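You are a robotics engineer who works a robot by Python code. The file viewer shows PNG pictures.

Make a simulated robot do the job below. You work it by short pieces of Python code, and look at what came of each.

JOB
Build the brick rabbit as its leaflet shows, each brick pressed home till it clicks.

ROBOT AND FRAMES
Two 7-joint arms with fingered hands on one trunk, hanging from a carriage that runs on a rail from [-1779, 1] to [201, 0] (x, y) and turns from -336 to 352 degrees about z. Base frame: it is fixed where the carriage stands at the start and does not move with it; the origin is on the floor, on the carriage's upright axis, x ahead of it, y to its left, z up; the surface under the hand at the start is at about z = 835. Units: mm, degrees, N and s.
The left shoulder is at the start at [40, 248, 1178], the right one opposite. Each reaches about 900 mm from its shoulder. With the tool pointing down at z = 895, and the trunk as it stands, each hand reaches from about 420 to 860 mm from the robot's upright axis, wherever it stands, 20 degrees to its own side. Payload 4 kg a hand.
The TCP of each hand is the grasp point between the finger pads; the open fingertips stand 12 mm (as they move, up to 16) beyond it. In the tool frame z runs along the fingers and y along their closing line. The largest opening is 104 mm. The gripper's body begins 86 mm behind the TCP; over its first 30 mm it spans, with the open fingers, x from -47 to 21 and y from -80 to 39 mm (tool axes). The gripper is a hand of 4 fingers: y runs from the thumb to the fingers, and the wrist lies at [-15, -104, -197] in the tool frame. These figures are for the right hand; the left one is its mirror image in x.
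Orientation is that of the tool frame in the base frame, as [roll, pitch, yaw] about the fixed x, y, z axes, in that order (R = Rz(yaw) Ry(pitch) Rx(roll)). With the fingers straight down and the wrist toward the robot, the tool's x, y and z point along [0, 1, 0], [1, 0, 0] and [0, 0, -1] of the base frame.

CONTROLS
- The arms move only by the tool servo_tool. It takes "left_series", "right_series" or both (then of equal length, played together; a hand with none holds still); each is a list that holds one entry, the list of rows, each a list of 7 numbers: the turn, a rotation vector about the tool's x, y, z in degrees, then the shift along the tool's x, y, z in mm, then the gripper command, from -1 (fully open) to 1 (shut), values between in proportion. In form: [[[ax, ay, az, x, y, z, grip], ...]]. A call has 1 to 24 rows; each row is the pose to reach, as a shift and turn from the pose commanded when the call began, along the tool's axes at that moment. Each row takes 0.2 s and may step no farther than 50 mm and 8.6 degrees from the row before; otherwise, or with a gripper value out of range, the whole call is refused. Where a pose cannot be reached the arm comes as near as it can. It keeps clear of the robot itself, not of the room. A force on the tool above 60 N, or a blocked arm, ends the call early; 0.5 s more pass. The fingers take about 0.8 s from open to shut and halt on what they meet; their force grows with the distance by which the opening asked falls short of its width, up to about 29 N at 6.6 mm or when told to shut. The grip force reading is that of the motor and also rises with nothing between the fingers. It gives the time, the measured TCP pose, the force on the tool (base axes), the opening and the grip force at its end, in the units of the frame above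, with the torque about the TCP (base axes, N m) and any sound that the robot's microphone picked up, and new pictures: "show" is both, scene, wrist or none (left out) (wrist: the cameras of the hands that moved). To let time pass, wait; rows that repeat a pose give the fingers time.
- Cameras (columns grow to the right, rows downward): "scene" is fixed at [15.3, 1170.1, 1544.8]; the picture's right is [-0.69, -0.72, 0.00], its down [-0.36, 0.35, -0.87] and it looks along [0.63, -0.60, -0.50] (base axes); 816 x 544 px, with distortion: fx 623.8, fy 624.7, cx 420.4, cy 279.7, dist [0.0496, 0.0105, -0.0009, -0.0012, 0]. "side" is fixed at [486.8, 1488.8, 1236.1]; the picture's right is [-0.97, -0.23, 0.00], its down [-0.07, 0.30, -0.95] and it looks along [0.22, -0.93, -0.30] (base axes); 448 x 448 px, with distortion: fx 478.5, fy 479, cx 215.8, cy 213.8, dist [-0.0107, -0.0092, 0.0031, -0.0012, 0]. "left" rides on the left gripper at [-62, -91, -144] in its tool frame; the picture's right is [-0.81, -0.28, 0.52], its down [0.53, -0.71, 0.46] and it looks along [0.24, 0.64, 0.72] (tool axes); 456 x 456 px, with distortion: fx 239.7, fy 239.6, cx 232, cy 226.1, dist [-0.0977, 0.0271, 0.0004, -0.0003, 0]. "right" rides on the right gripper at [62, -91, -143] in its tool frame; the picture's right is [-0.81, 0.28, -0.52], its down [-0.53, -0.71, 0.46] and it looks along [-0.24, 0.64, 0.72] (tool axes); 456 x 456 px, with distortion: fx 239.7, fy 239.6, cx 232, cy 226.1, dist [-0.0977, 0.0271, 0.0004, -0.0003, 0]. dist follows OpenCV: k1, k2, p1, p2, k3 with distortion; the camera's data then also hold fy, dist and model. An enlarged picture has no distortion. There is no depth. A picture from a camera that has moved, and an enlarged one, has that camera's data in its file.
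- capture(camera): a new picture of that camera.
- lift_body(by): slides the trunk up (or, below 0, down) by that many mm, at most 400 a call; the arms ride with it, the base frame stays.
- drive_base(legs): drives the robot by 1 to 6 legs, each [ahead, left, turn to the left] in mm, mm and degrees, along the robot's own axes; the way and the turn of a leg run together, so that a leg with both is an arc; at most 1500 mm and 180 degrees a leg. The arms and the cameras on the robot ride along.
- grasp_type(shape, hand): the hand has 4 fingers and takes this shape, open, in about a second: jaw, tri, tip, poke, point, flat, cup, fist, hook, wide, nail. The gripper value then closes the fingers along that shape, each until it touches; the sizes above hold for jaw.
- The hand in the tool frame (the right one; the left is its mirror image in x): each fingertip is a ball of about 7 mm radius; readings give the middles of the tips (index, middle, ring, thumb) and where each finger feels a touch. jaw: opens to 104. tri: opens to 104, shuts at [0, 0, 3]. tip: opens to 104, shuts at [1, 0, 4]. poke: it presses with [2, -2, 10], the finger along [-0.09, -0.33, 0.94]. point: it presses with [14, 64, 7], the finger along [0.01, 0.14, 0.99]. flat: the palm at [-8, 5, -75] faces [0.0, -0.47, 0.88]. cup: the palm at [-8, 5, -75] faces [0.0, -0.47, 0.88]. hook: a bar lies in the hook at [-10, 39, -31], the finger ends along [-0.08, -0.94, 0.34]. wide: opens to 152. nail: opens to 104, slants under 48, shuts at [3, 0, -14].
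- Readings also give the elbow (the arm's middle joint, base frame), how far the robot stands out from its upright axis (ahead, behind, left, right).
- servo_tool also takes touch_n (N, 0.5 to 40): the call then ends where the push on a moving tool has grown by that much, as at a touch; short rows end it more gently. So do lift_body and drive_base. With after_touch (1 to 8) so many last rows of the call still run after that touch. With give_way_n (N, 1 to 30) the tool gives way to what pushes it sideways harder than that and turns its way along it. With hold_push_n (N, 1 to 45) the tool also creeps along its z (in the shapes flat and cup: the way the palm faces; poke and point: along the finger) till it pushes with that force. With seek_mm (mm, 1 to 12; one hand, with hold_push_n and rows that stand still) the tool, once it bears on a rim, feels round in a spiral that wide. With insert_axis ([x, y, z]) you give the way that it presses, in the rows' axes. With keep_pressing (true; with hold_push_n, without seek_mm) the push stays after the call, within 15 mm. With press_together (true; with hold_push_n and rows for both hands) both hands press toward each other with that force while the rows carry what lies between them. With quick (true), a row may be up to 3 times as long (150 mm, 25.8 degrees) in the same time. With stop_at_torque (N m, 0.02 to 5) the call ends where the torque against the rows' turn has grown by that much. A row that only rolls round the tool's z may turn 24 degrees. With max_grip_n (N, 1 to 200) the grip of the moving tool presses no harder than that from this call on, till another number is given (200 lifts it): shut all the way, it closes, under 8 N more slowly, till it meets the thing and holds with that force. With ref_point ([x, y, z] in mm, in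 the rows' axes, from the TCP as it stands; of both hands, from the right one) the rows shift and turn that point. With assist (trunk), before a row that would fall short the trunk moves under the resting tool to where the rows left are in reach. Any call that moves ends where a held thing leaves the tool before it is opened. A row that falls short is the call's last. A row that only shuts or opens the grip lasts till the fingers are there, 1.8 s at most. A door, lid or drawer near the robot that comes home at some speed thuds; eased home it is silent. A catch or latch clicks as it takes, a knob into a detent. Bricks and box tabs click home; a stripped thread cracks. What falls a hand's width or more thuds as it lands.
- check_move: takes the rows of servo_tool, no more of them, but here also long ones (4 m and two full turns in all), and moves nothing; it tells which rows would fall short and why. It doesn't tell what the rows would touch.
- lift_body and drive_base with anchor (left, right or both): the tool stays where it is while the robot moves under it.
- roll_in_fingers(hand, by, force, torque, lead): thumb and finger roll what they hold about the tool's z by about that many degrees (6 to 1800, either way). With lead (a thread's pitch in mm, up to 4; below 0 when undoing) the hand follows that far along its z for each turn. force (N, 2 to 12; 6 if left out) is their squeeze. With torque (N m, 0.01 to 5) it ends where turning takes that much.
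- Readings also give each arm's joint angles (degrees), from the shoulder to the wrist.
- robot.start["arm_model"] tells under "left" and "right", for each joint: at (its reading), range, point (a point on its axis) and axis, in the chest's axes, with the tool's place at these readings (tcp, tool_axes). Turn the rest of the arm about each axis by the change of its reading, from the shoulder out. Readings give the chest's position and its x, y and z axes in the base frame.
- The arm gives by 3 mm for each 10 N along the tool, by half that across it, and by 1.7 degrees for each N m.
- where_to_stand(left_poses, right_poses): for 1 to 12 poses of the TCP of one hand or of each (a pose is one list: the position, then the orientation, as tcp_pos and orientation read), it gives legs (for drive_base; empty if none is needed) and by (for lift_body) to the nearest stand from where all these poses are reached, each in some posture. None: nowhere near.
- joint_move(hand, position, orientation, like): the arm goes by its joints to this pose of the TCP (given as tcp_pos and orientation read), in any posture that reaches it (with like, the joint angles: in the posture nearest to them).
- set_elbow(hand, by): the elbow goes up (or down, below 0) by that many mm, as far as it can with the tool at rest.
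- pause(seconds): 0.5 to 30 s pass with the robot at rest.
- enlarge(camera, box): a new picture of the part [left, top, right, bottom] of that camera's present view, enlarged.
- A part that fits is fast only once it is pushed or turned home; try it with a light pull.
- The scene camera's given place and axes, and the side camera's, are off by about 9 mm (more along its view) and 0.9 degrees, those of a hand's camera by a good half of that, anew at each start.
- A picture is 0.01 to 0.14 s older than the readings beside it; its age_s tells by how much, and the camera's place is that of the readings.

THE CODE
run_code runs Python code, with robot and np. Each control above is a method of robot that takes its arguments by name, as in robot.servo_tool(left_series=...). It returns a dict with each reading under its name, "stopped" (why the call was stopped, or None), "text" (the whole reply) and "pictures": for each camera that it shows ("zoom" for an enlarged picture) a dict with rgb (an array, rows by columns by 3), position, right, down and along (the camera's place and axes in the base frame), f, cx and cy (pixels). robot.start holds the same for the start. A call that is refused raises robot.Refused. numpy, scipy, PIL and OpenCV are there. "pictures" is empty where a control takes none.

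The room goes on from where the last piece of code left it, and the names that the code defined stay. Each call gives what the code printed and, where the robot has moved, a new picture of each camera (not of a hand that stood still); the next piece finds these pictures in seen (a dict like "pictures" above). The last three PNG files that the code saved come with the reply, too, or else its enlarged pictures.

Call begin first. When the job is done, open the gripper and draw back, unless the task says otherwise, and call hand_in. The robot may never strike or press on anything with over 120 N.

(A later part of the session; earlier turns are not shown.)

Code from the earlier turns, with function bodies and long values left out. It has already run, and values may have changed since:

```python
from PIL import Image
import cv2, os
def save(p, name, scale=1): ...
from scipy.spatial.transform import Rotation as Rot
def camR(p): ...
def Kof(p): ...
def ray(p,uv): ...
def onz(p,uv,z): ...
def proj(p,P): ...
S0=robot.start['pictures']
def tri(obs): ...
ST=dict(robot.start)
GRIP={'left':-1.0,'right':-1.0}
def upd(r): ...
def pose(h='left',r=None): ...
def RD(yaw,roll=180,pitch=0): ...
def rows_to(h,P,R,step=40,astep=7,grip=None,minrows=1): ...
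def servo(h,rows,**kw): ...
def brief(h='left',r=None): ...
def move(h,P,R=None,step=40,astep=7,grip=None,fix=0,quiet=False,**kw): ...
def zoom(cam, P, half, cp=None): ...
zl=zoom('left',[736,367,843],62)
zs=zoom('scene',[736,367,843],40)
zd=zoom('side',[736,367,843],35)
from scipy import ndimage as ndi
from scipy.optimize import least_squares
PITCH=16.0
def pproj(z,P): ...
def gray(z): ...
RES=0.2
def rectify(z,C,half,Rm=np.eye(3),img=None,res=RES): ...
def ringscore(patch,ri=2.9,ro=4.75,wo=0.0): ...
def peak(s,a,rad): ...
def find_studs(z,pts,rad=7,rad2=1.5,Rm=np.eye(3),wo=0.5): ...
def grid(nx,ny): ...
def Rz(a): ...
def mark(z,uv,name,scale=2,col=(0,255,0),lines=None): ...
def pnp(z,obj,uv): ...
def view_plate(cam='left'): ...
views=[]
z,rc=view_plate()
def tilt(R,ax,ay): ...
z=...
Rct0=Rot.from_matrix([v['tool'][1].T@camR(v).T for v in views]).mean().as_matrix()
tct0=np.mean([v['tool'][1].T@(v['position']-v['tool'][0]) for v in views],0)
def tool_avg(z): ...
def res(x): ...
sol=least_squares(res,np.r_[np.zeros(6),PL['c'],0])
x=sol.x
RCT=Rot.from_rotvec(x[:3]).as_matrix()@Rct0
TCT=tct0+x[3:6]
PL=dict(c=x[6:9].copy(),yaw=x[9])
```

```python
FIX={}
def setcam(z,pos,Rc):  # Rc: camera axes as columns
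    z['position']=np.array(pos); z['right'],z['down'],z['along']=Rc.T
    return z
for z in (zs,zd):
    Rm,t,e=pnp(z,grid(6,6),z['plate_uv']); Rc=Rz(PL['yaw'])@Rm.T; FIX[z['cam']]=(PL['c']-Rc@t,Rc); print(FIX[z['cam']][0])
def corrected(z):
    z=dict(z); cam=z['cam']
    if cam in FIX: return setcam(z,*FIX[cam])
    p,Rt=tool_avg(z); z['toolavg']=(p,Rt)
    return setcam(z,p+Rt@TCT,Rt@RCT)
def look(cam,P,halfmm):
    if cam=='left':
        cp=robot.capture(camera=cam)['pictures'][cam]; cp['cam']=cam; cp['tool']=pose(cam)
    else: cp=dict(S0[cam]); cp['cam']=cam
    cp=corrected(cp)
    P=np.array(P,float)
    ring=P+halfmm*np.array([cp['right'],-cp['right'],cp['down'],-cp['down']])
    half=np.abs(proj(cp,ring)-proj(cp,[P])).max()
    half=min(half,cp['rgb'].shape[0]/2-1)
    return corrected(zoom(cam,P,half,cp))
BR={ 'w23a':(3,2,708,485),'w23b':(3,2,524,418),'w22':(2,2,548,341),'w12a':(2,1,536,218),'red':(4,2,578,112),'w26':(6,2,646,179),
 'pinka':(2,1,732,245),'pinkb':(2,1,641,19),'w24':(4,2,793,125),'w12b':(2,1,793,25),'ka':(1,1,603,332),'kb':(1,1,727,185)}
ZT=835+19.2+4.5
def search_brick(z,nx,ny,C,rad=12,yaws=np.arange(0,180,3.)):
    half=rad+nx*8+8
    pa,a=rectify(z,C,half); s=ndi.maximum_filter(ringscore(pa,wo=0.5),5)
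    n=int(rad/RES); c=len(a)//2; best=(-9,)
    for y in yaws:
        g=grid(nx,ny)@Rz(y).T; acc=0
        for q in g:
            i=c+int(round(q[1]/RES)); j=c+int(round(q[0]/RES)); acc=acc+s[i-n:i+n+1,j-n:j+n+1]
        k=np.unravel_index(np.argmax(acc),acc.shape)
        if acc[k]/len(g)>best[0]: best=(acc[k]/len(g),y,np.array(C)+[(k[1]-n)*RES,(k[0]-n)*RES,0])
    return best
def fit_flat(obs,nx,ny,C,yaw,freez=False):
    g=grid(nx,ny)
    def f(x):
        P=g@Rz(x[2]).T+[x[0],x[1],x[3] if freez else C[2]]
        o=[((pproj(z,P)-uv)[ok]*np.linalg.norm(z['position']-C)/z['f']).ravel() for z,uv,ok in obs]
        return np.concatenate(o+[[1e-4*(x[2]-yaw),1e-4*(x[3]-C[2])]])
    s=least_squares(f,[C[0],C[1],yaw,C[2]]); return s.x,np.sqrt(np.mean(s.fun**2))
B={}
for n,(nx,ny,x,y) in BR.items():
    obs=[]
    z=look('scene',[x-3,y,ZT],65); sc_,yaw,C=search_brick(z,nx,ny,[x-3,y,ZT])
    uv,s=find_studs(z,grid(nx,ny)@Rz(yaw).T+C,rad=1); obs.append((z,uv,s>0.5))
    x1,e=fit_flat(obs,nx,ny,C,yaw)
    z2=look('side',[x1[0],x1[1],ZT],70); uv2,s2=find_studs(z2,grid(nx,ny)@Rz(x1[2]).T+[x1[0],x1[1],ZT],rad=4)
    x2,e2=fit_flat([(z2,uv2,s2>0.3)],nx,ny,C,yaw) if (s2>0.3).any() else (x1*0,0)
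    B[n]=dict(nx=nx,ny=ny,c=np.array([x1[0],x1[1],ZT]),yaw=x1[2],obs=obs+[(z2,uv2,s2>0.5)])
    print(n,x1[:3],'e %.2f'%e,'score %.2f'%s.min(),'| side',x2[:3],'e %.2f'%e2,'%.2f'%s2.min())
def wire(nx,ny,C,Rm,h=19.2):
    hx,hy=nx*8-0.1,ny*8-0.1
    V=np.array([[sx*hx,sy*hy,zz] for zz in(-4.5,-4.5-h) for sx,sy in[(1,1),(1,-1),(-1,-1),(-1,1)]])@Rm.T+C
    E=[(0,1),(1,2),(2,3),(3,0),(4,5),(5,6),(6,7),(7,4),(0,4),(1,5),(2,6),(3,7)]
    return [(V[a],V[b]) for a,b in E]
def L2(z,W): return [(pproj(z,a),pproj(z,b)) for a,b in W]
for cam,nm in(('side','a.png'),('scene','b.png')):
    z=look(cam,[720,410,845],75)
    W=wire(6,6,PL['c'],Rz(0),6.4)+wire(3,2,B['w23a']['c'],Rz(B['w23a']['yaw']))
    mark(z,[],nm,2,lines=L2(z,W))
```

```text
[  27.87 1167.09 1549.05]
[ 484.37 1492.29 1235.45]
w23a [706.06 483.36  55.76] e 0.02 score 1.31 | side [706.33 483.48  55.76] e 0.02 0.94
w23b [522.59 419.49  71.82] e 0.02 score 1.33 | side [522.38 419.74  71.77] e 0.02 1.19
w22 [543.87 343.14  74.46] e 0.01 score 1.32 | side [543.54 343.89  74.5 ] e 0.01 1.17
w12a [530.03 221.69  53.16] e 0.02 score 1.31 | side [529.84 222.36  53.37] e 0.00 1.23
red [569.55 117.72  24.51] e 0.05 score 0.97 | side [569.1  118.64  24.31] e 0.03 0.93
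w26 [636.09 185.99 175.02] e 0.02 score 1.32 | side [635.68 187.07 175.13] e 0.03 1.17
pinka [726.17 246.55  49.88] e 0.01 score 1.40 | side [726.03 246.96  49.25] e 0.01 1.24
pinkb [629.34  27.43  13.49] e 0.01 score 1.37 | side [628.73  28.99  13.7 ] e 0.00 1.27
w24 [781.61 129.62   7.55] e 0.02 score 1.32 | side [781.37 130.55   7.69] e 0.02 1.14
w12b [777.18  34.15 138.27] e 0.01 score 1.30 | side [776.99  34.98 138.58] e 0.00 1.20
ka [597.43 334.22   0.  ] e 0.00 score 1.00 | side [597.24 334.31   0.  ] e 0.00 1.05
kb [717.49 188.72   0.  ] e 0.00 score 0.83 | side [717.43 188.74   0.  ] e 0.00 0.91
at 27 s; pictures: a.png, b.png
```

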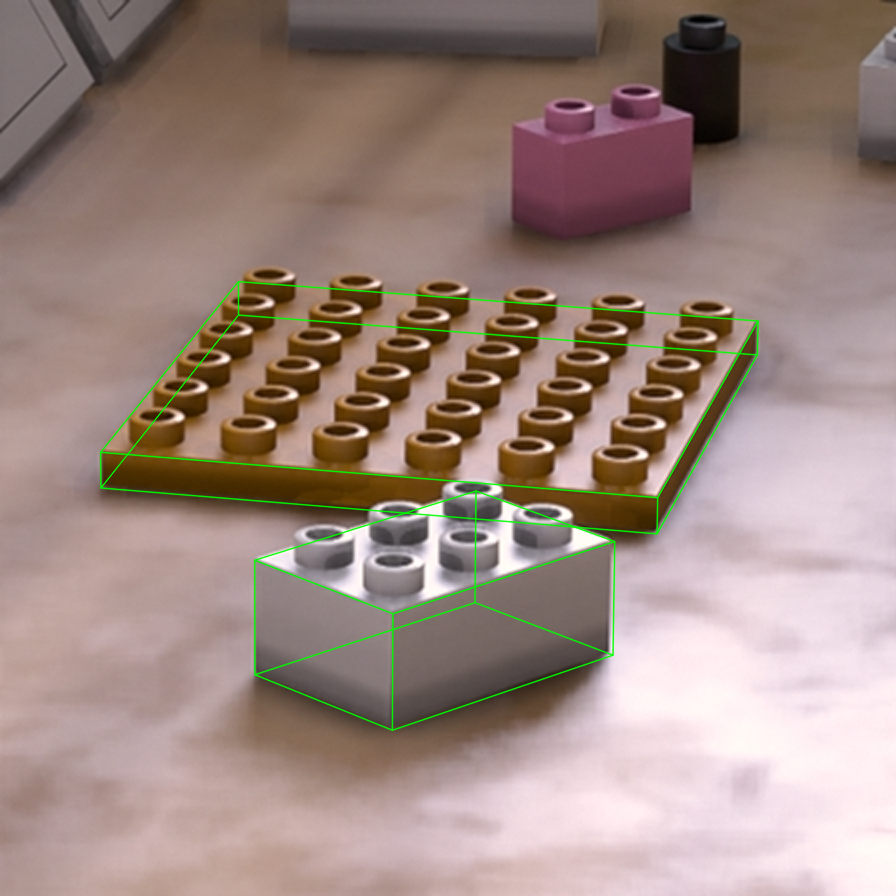

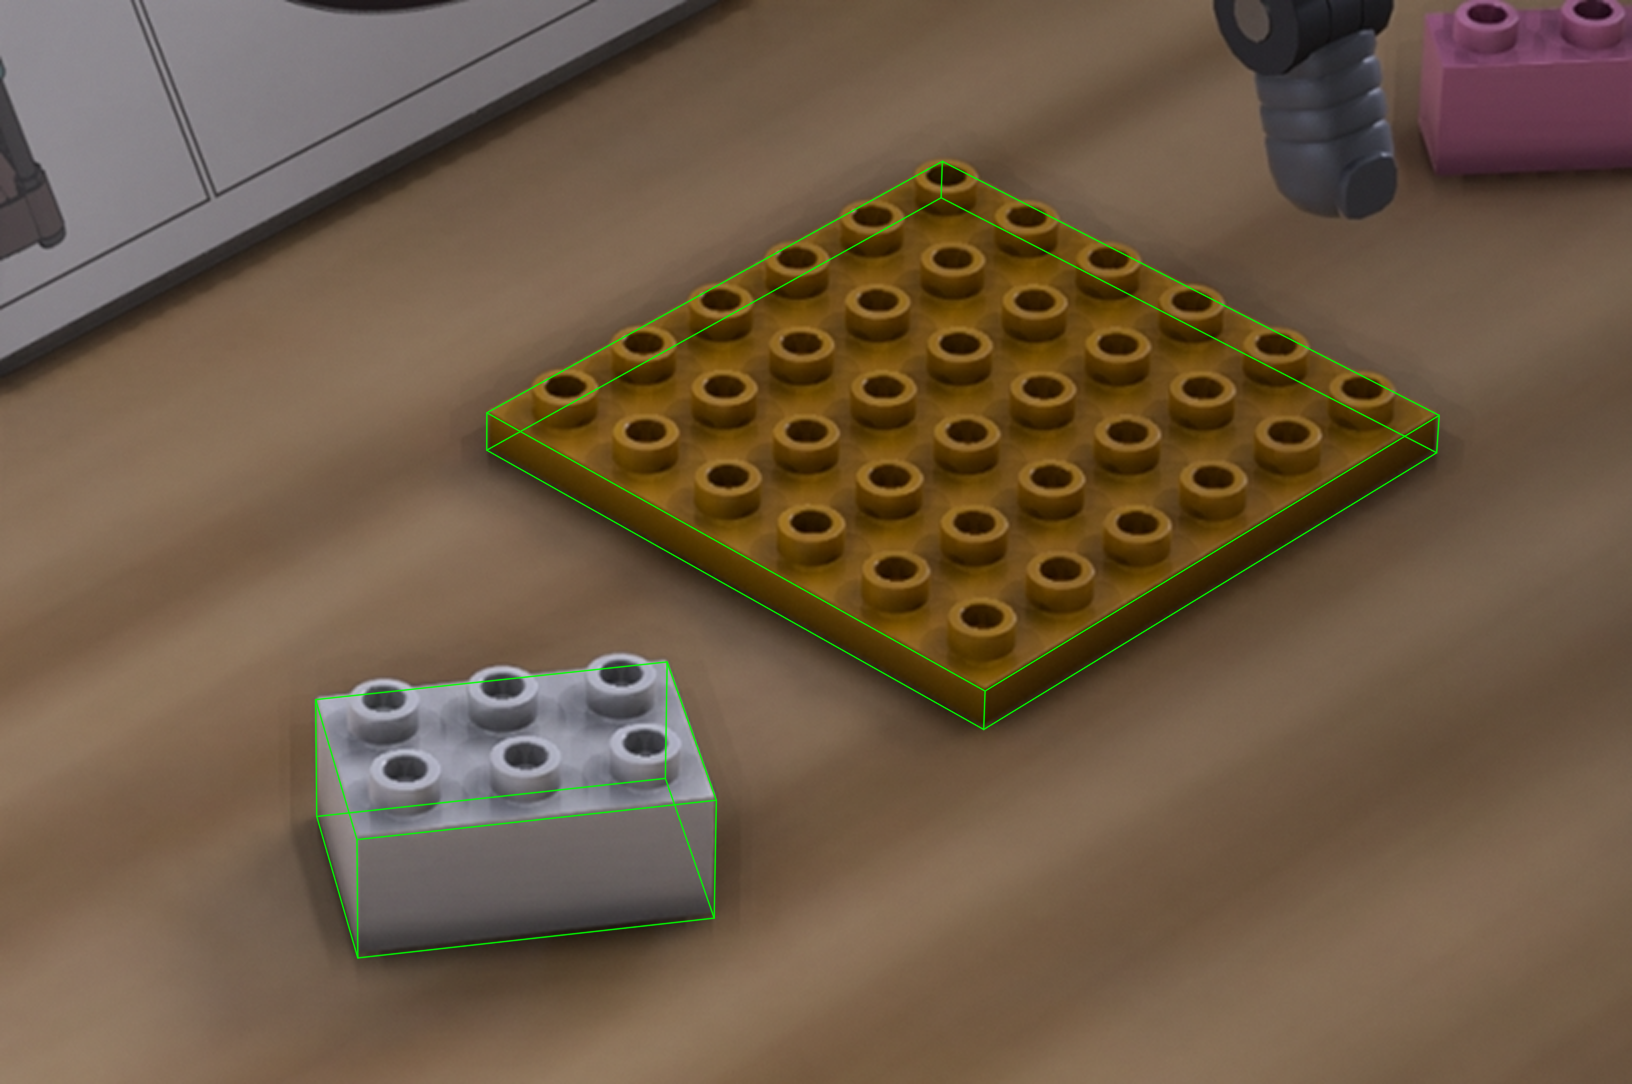

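```python
ZT=PL['c'][2]+12.8; TABLE=PL['c'][2]-10.9
names=list(B)
def bund(x):
    cams={}
    for k,c in enumerate(('scene','side')):
        cams[c]=(FIX[c][0]+x[6*k:6*k+3],Rot.from_rotvec(x[6*k+3:6*k+6]*1e-3).as_matrix()@FIX[c][1])
    out=[]
    for z in(zs,zd):
        zz=setcam(dict(z),*cams[z['cam']]); out.append((pproj(zz,grid(6,6)@Rz(PL['yaw']).T+PL['c'])-z['plate_uv']).ravel())
    for k,n in enumerate(names):
        q=x[12+3*k:15+3*k]; b=B[n]; P=grid(b['nx'],b['ny'])@Rz(q[2]).T+[q[0],q[1],ZT]
        for z,uv,ok in b['obs']:
            zz=setcam(dict(z),*cams[z['cam']]); out.append((pproj(zz,P)-uv)[ok].ravel())
        out.append([1e-3*(q[2]-b['yaw'])])
    return np.concatenate(out)
x0=np.r_[np.zeros(12),np.ravel([[*B[n]['c'][:2],B[n]['yaw']] for n in names])]
s=least_squares(bund,x0,loss='soft_l1',f_scale=0.2); print(s.fun.std(),s.x[:12])
for k,c in enumerate(('scene','side')):
    FIX[c]=(FIX[c][0]+s.x[6*k:6*k+3],Rot.from_rotvec(s.x[6*k+3:6*k+6]*1e-3).as_matrix()@FIX[c][1])
for k,n in enumerate(names):
    q=s.x[12+3*k:15+3*k]; B[n]['c']=np.array([q[0],q[1],ZT]); B[n]['yaw']=q[2]; print(n,q)
def gv(w): return float(np.clip(1-2*w/104,-1,1))
def setgrip(w=None,g=None,h='left',n=1,**kw):
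    g=gv(w) if g is None else g
    return servo(h,[[0,0,0,0,0,0,g]]*n,**kw)
for w in (60,44,32,16,44):
    r=setgrip(w); print(w,r['left_gripper_width'],r['left_gripper_force'],r['left_fingertips'])
    if w==32:
        p,_=pose()
        save(look('side',p+[0,0,15],60),'a.png',2); save(look('scene',p+[0,0,15],50),'b.png',1); save(look('left',p,50),'c.png',2)
```

```text
0.13291829544928296 [-0.59 -0.42  0.97  0.99 -0.21  0.15  0.12 -0.99 -1.28 -0.83  0.26  0.21]
w23a [706.29 483.18  55.75]
w23b [522.59 419.34  71.79]
w22 [543.8  343.07  74.48]
w12a [529.99 221.61  53.08]
red [569.39 117.79  24.44]
w26 [635.97 186.05 175.05]
pinka [726.18 246.5   49.59]
pinkb [629.1   27.69  13.51]
w24 [781.57 129.68   7.57]
w12b [777.14  34.22 138.32]
ka [597.42 334.1   -0.  ]
kb [717.5  188.68   0.  ]
60 59.5 0.0 [[-8.8, 37.5, 3.4], [8.3, 37.4, 3.7], [24.8, -6.8, -55.3], [0.3, -38.6, 3.2]]
44 42.9 0.0 [[-9.3, 29.0, 3.7], [8.7, 28.6, 4.7], [24.8, -6.8, -55.3], [0.3, -28.7, 3.0]]
32 30.1 0.1 [[-9.3, 22.0, 3.6], [8.7, 22.9, 4.2], [24.8, -6.8, -55.3], [-0.6, -23.1, 2.9]]
16 14.1 0.0 [[-8.4, 15.0, 4.0], [8.8, 14.6, 4.2], [24.8, -6.8, -55.3], [-0.2, -15.1, 3.0]]
44 41.7 0.0 [[-8.5, 28.1, 4.4], [9.7, 28.6, 4.5], [24.8, -6.8, -55.3], [-0.7, -30.1, 3.5]]
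at 33 s; pictures: scene, left, side, a.png, b.png, c.png
```

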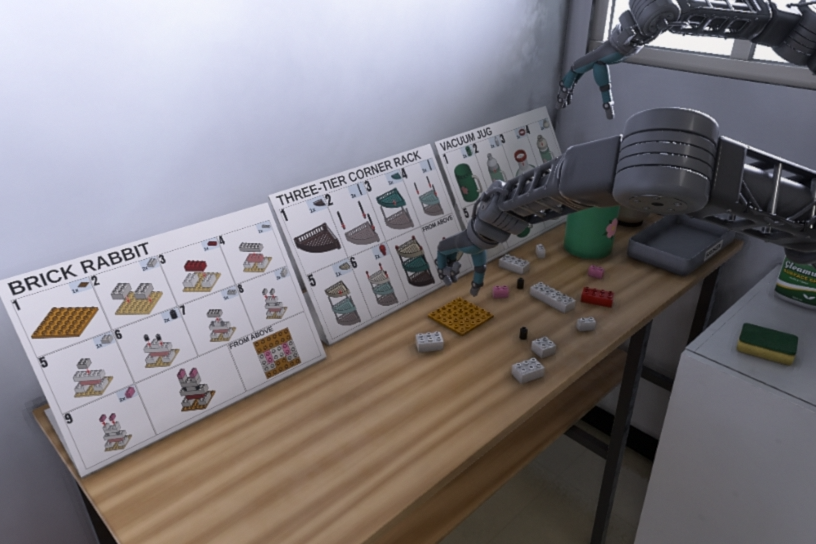

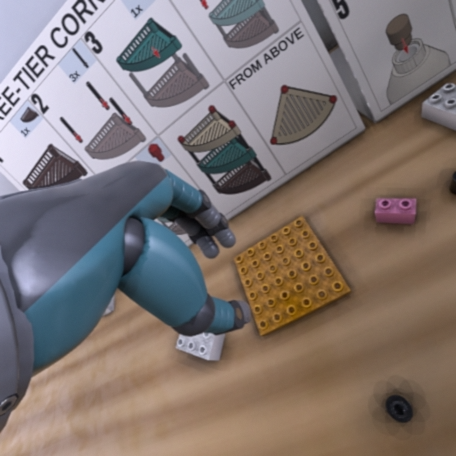

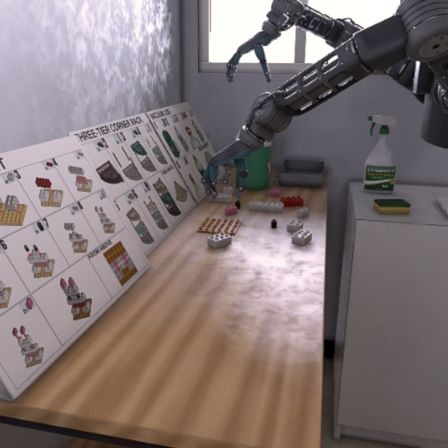

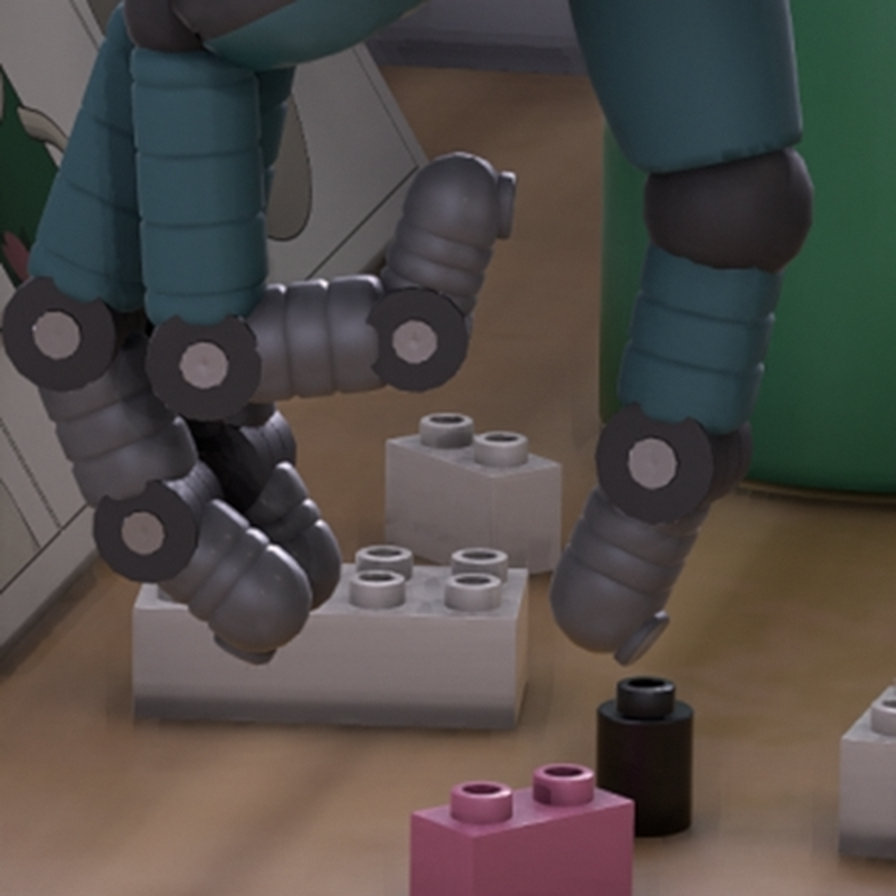

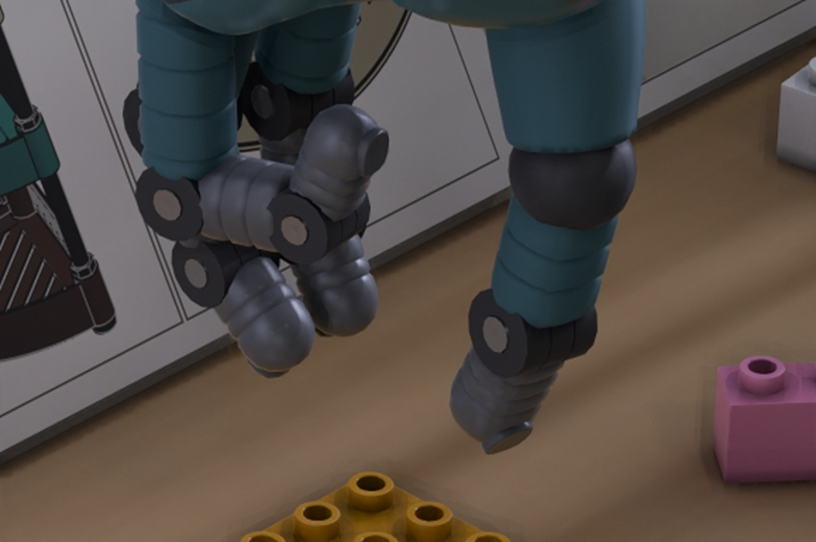

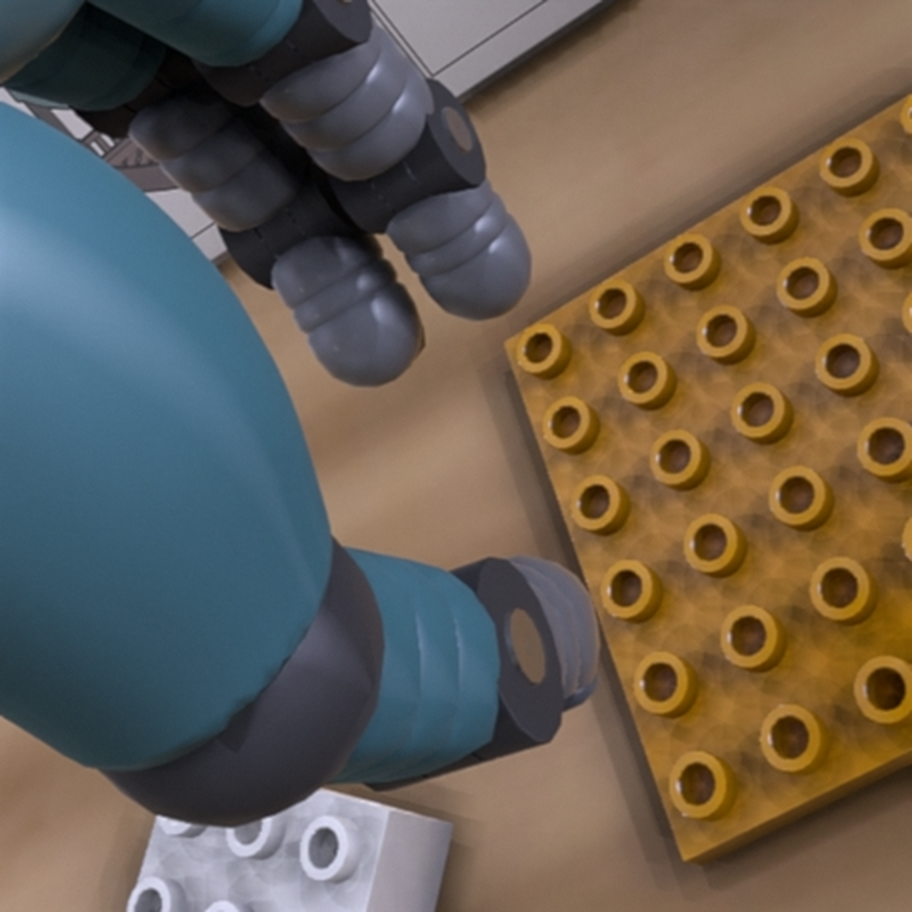

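```python
def chk(P,R,h='left'):
    rows=rows_to(h,P,R,step=49,astep=8.5)
    if len(rows)>24: rows=[rows[i] for i in np.linspace(0,len(rows)-1,24).astype(int)]
    t=robot.check_move(**{h+'_series':[rows]})['text']
    return t.split('\n')[0] if 'every row' in t else t
for n,psi in [('w23a',145.75),('w23b',161.8),('w23b',-18.2),('red',24.4),('w26',-5),('w26',175),('w22',74.5),('ka',90),('kb',90),('w24',7.6),('w12a',143),('w12b',48.3),('pinka',139.6),('pinkb',103.5)]:
    print(n,psi,chk(np.r_[B[n]['c'][:2],853.4],RD(psi)))
def wrist_measure(n,show='a.png',rad=3):
    b=B[n]; z=look('left',b['c'],b['nx']*8+25)
    g=grid(b['nx'],b['ny'])
    uv,s=find_studs(z,g@Rz(b['yaw']).T+b['c'],rad=rad); ok=s>(0.9 if n[0]!='k' else 0.6)
    x,e=fit_flat([(z,uv,ok)],b['nx'],b['ny'],b['c'],b['yaw'])
    print(n,'wrist',x[:3],'n',ok.sum(),'e %.2f'%e,'vs',b['c'][:2],'%.2f'%b['yaw'])
    if show: mark(z,uv[ok],show,2,lines=L2(z,wire(b['nx'],b['ny'],np.r_[x[:2],b['c'][2]],Rz(x[2]))))
    return x
b=B['w23a']
move('left',np.r_[b['c'][:2],905],RD(b['yaw']+90),step=30,grip=gv(66)); print(ST['left_elbow'],ST['left_joint angles'])
wrist_measure('w23a')
```

```text
w23a 145.75 every row is in reach
w23b 161.8 every row is in reach
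w23b -18.2 every row is in reach
red 24.4 every row is in reach
w26 -5 every row is in reach
w26 175 left hand would fall short: row 8, 9, 10 (row 8: joint 1, 2 at its end (1 is at the shoulder); short by 23.0 mm and 8.0 degrees; another posture of the arm reaches the last pose; with assist the robot looks for a place from which the rows are in reach)
left fingertips at the last pose, as now bent (base frame): [[649.0, 216.0, 847.0], [631.0, 217.0, 847.0], [611.0, 183.0, 906.0], [634.0, 158.0, 848.0]]
w22 74.5 every row is in reach
ka 90 every row is in reach
kb 90 every row is in reach
w24 7.6 left hand would fall short: row 7, 8, 9, 10 (row 7: joint 1, 2, 5 at its end (1 is at the shoulder); short by 10.0 mm and 3.0 degrees; another posture of the arm reaches the last pose; with assist the robot looks for a place from which the rows are in reach)
left fingertips at the last pose, as now bent (base frame): [[778.0, 101.0, 848.0], [795.0, 103.0, 848.0], [806.0, 141.0, 907.0], [779.0, 161.0, 849.0]]
w12a 143 every row is in reach
w12b 48.3 left hand would fall short: row 6, 7, 8 (row 6: joint 1, 2 at its end (1 is at the shoulder); short by 46.0 mm and 5.0 degrees; another posture of the arm reaches the last pose; with assist the robot looks for a place from which the rows are in reach)
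left fingertips at the last pose, as now bent (base frame): [[794.0, 9.0, 848.0], [806.0, 23.0, 848.0], [789.0, 59.0, 907.0], [756.0, 55.0, 848.0]]
pinka 139.6 left hand would fall short: row 6 (row 6: joint 1, 2 at its end (1 is at the shoulder); short by 27.0 mm and 8.0 degrees; another posture of the arm reaches the last pose; with assist the robot looks for a place from which the rows are in reach)
left fingertips at the last pose, as now bent (base frame): [[753.0, 264.0, 848.0], [739.0, 276.0, 847.0], [704.0, 259.0, 906.0], [708.0, 225.0, 848.0]]
pinkb 103.5 left hand would fall short: row 6, 7, 8 (row 6: joint 1, 2 at its end (1 is at the shoulder); short by 25.0 mm and 1.0 degrees; another posture of the arm reaches the last pose; with assist the robot looks for a place from which the rows are in reach)
left fingertips at the last pose, as now bent (base frame): [[660.0, 27.0, 847.0], [656.0, 45.0, 847.0], [617.0, 52.0, 906.0], [601.0, 22.0, 848.0]]
t=35.2 left pos=[706.5 482.7 902.7] ori=[-179.9    0.5  146.1] F=[0.8 0.4 0.7] T=[ 0.   -0.03  0.  ] w=66.4 gf=0.0 stop=None
[351.8, 486.4, 1291.9] [-51.2, 130.9, 21.4, 94.2, 71.1, -54.6, 104.8]
w23a wrist [705.52 482.72  55.75] n 6 e 0.01 vs [706.29 483.18] 55.75
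at 35 s; pictures: scene, left, side, a.png
```

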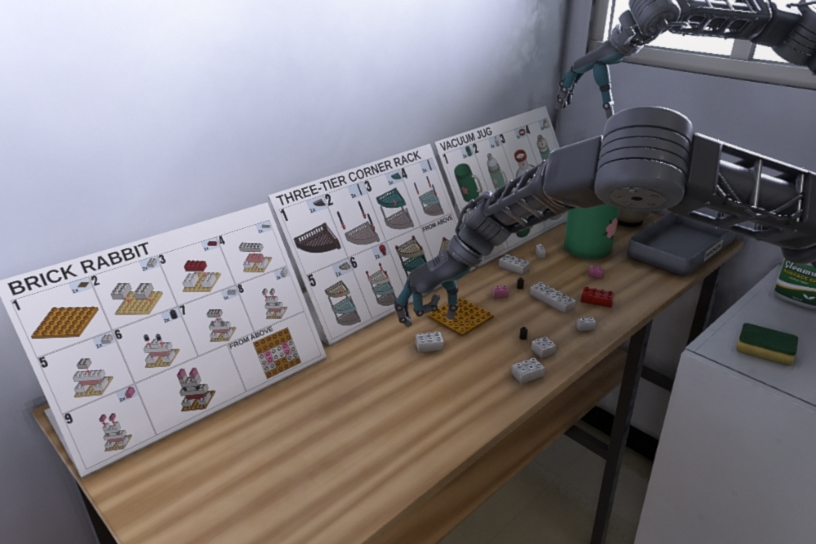

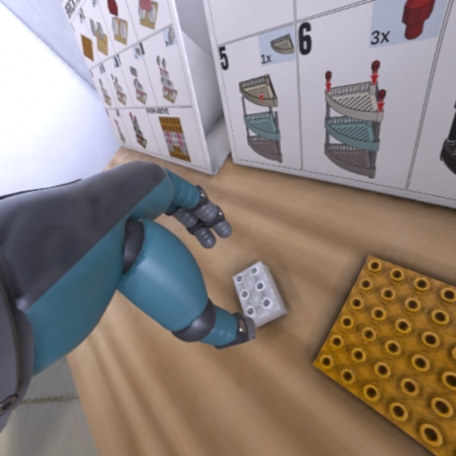

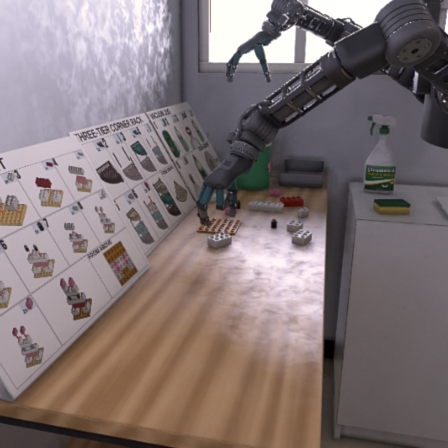

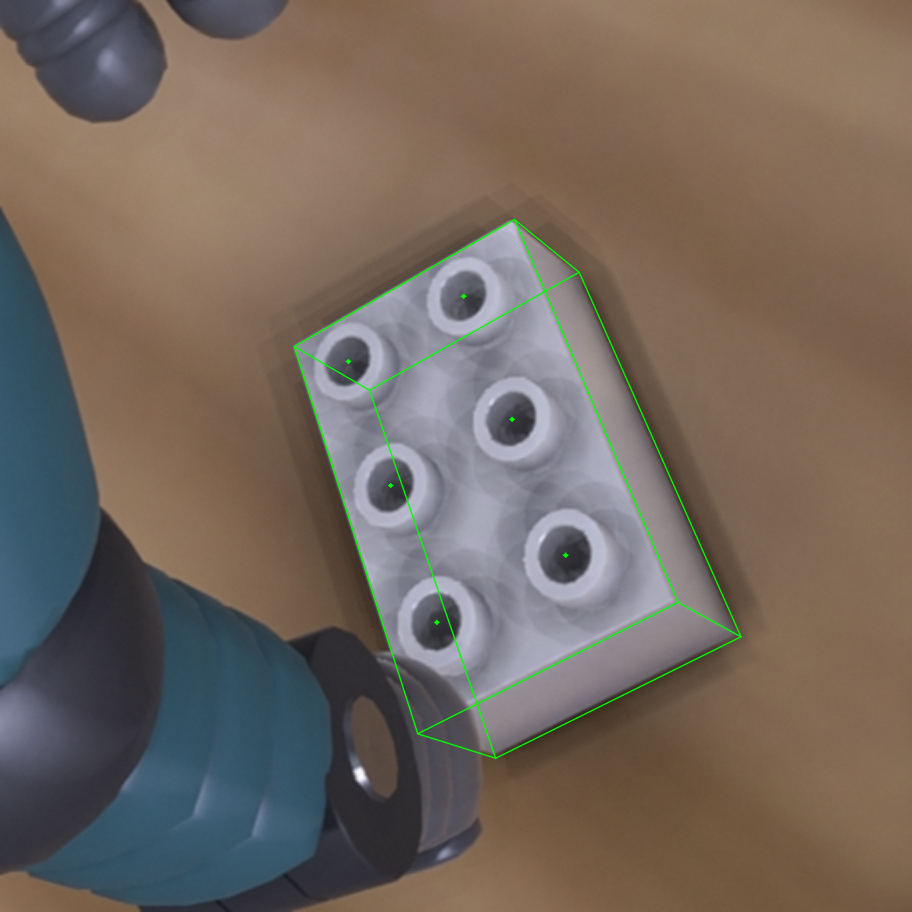

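```python
def solve_tool(z,P,uv,rotsig=0.06,possig=0.6):
    # tool pose from known world points seen by the wrist camera, with the readings as prior
    p0,R0=z['toolavg']
    def f(x):
        Rt=Rot.from_rotvec(np.radians(x[3:])).as_matrix()@R0
        zz=setcam({k:z[k] for k in('f','cx','cy')},p0+x[:3]+Rt@TCT,Rt@RCT)
        return np.r_[(pproj(zz,P)-uv).ravel()/0.15,x[:3]/possig,x[3:]/rotsig]
    s=least_squares(f,np.zeros(6),loss='soft_l1',f_scale=3)
    return p0+s.x[:3],Rot.from_rotvec(np.radians(s.x[3:])).as_matrix()@R0,np.sqrt(np.mean(s.fun[:-6]**2))*0.15
def studs_of(b): return grid(b['nx'],b['ny'])@Rz(b['yaw']).T+b['c']
def tool_vs(P,halfmm=None,show=None,thr=0.9,rad=2.5):
    C=P.mean(0); z=look('left',C,halfmm or np.linalg.norm(P-C,axis=1).max()+18)
    uv,s=find_studs(z,P,rad=rad); ok=s>thr
    p,R,e=solve_tool(z,P[ok],uv[ok])
    if show: mark(z,uv[ok],show,2)
    return p,R,e,ok.sum()
def shift(d,dR=np.eye(3),n=1,grip=None,hold=0,**kw):
    # relative move: d in base axes, dR a base-frame rotation
    p,R=pose(); dt=R.T@np.array(d,float); rv=np.degrees(R.T@Rot.from_matrix(dR).as_rotvec())
    g=GRIP['left'] if grip is None else grip
    rows=[list(map(float,np.r_[rv*k/n,dt*k/n,g])) for k in range(1,n+1)]
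    return servo('left',rows+[rows[-1]]*hold,**kw)
def eul(R): return Rot.from_matrix(R).as_euler('xyz',degrees=True)
def align(b,Pt,Rt,it=3,tol=0.35,thr=0.9):
    for i in range(it+1):
        p,R,e,k=tool_vs(studs_of(b),thr=thr)
        d=Pt-p; dR=Rt@R.T; a=np.degrees(Rot.from_matrix(dR).as_rotvec())
        print('  align err',d,a,'n',k,'e %.2f'%e)
        if i==it or (np.abs(d).max()<tol and np.abs(a).max()<0.3): break
        assert np.linalg.norm(d)<8
        shift(d,dR,hold=1)
    return p,R
b=B['w23a']; Rg=RD(b['yaw']+90); ZG=TABLE+18.5
move('left',np.r_[b['c'][:2],875],Rg,step=15)
p,R=align(b,np.r_[b['c'][:2],875],Rg)
r=shift(np.r_[b['c'][:2],ZG]-p,n=4,touch_n=4); print(brief())
p,R=align(b,np.r_[b['c'][:2],ZG],Rg,it=1)
save(look('side',b['c'],60),'a.png',2); save(look('scene',b['c'],50),'b.png',1); print(ST['left_fingertips'])
```

```text
t=36.1 left pos=[707.4 485.  875.9] ori=[179.9  -0.1 145.5] F=[ 0.   0.8 -0.2] T=[-0.01  0.03  0.03] w=66.4 gf=0.1 stop=None
  align err [-1.41 -1.7  -1.39] [-0.1   0.11  0.37] n 6 e 0.17
  align err [0.79 0.29 0.93] [-0.13  0.13  0.05] n 6 e 0.17
  align err [ 0.11 -0.23  0.16] [-0.08  0.1  -0.06] n 6 e 0.16
t=38.7 left pos=[706.  482.8 853.3] ori=[179.9  -0.1 145.7] F=[0.  0.2 0.3] T=[ 0.01  0.   -0.02] w=66.4 gf=0.0 stop=None
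  align err [-0.85  0.38 -0.35] [-0.12  0.15  0.  ] n 6 e 0.19
  align err [ 1.42 -0.24 -0.06] [ 0.23 -0.21 -0.01] n 6 e 0.16
[[-9.3, 39.8, 4.4], [7.6, 40.4, 4.3], [24.8, -6.8, -55.3], [0.9, -41.0, 3.0]]
at 39 s; pictures: scene, left, side, a.png, b.png
```

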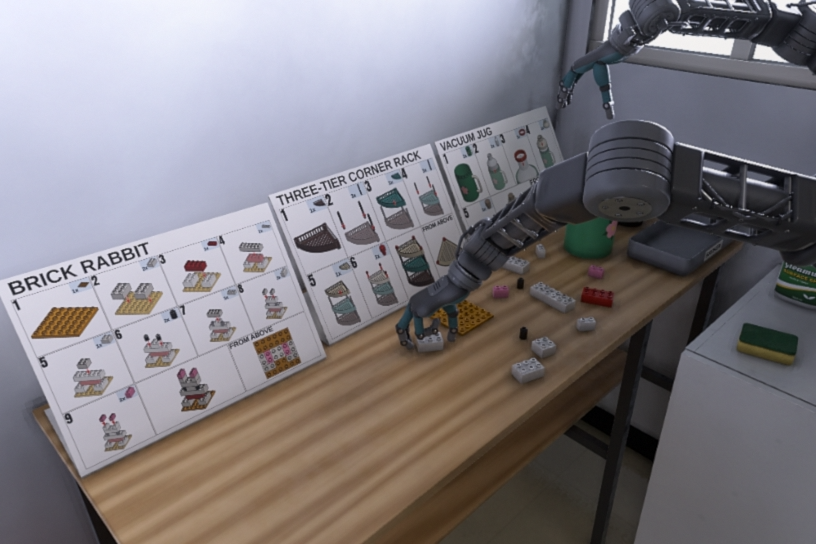

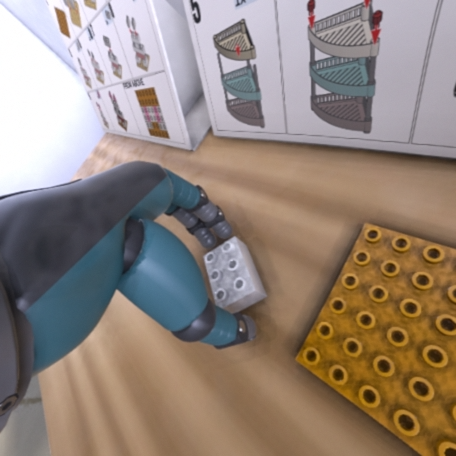

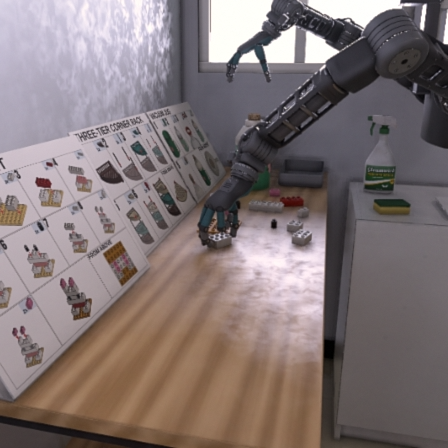

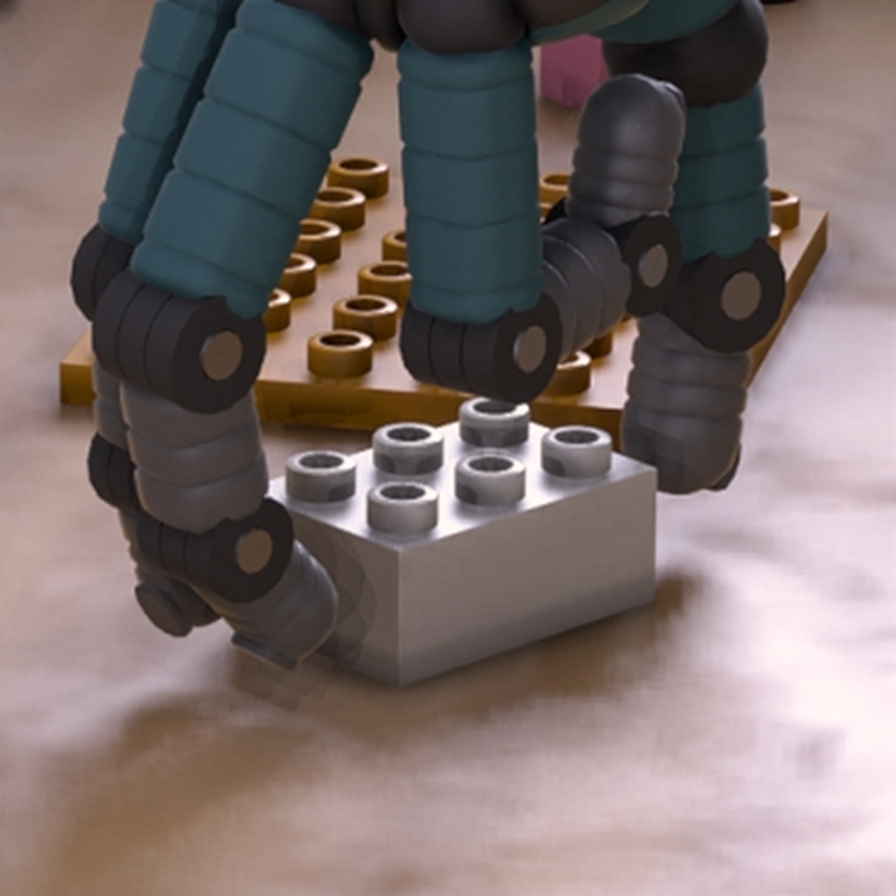

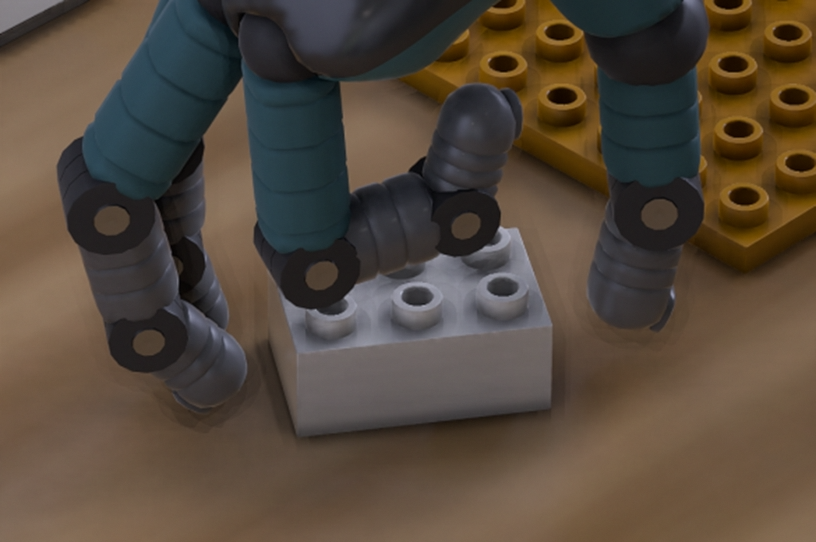

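```python
servo('left',[[0,0,0,0,0,0,gv(w)] for w in (60,55,51,48,45)]); print(brief())
r=setgrip(g=1.0); print(brief()); print(r['text'].split('right_tcp')[0])
r=shift([0,0,30],n=4,hold=1); print(brief(),ST['left_fingertips'])
def toolcam(z):  # the same picture with the camera given in the tool frame
    zz={k:z[k] for k in('f','cx','cy','rgb')}; return setcam(zz,TCT,RCT)
def in_hand(nx,ny,guess,show='a.png',thr=0.9,rad=5,tiltsig=3.0):
    # guess=(c,R): stud-top centre and axes of the brick in the tool frame
    c0,R0=guess; p,Rt=pose(); z=look('left',p+Rt@c0,max(30,nx*8+16)); zt=toolcam(z); g=grid(nx,ny)
    uv,s=find_studs(zt,g@R0.T+c0,rad=rad,Rm=R0); ok=s>thr
    def f(x):
        Rm=Rot.from_rotvec(np.radians(x[3:])).as_matrix()@R0
        return np.r_[(pproj(zt,g@Rm.T+c0+x[:3])-uv)[ok].ravel()/0.15,x[:3]/5,x[3:]/tiltsig]
    s2=least_squares(f,np.zeros(6)); x=s2.x; sd=np.sqrt(np.diag(np.linalg.inv(s2.jac.T@s2.jac)))
    c=c0+x[:3]; Rm=Rot.from_rotvec(np.radians(x[3:])).as_matrix()@R0
    print('in hand c',c,'turn',x[3:],'sd',sd,'n',ok.sum(),'rms %.2f'%(s2.fun[:-6].std()*0.15))
    if show: mark(zt,uv[ok],show,2,lines=L2(zt,wire(nx,ny,c,Rm)))
    return c,Rm
def guess_hand(b,Pg,Rg): return Rg.T@(b['c']-Pg), Rg.T@Rz(b['yaw'])
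G0=guess_hand(b,np.r_[b['c'][:2],ZG],Rg)
HB=in_hand(3,2,G0)
```

```text
t=40.9 left pos=[704.3 484.4 854. ] ori=[-179.6   -0.1  145.8] F=[ 0.3 -0.4  0.9] T=[-0.01 -0.02 -0.01] w=44.3 gf=3.5 stop=None
t=41.7 left pos=[704.3 484.4 854. ] ori=[-179.6   -0.1  145.8] F=[-0.2  0.1 -0.4] T=[-0.01 -0.03 -0.02] w=38.0 gf=29.5 stop=None
time_s: 41.7
left_tcp_pos: [704.3, 484.4, 854.0]
left_orientation: [-179.6, -0.1, 145.8]
left_wrist_force: [-0.2, 0.1, -0.4]
left_mean force: [-0.03, -0.32, 0.29]
left_ft_torque: [-0.01, -0.03, -0.02]
left_gripper_width: 38.0
left_gripper_force: 29.5
left_shape: tri
left_fingertips: [[-8.5, 28.8, 3.6], [9.4, 29.5, 3.8], [24.9, -4.6, -64.2], [-1.4, -28.2, 2.6]]
left_touch: [[-9.7, 24.7, 3.9], [8.4, 25.5, 4.2], -, [0.8, -21.8, 2.1]]
left_joint angles: [-58.3, 132.5, 21.8, 91.9, 67.9, -51.2, 109.2]
left_elbow: [370.1, 480.2, 1272.0]

t=42.9 left pos=[706.7 483.3 884. ] ori=[-179.6   -0.2  145.8] F=[ 0.4  0.1 -1.2] T=[-0.02  0.01  0.01] w=37.9 gf=28.8 stop=None [[-9.1, 28.6, 4.2], [9.4, 29.5, 3.8], [25.1, -4.9, -64.1], [-1.4, -28.2, 2.6]]
in hand c [-1.41  1.62 -5.1 ] turn [ 0.19  0.72 -1.79] sd [0.11 0.16 0.24 0.16 0.16 0.06] n 5 rms 0.06
at 43 s; pictures: scene, left, side, a.png
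```

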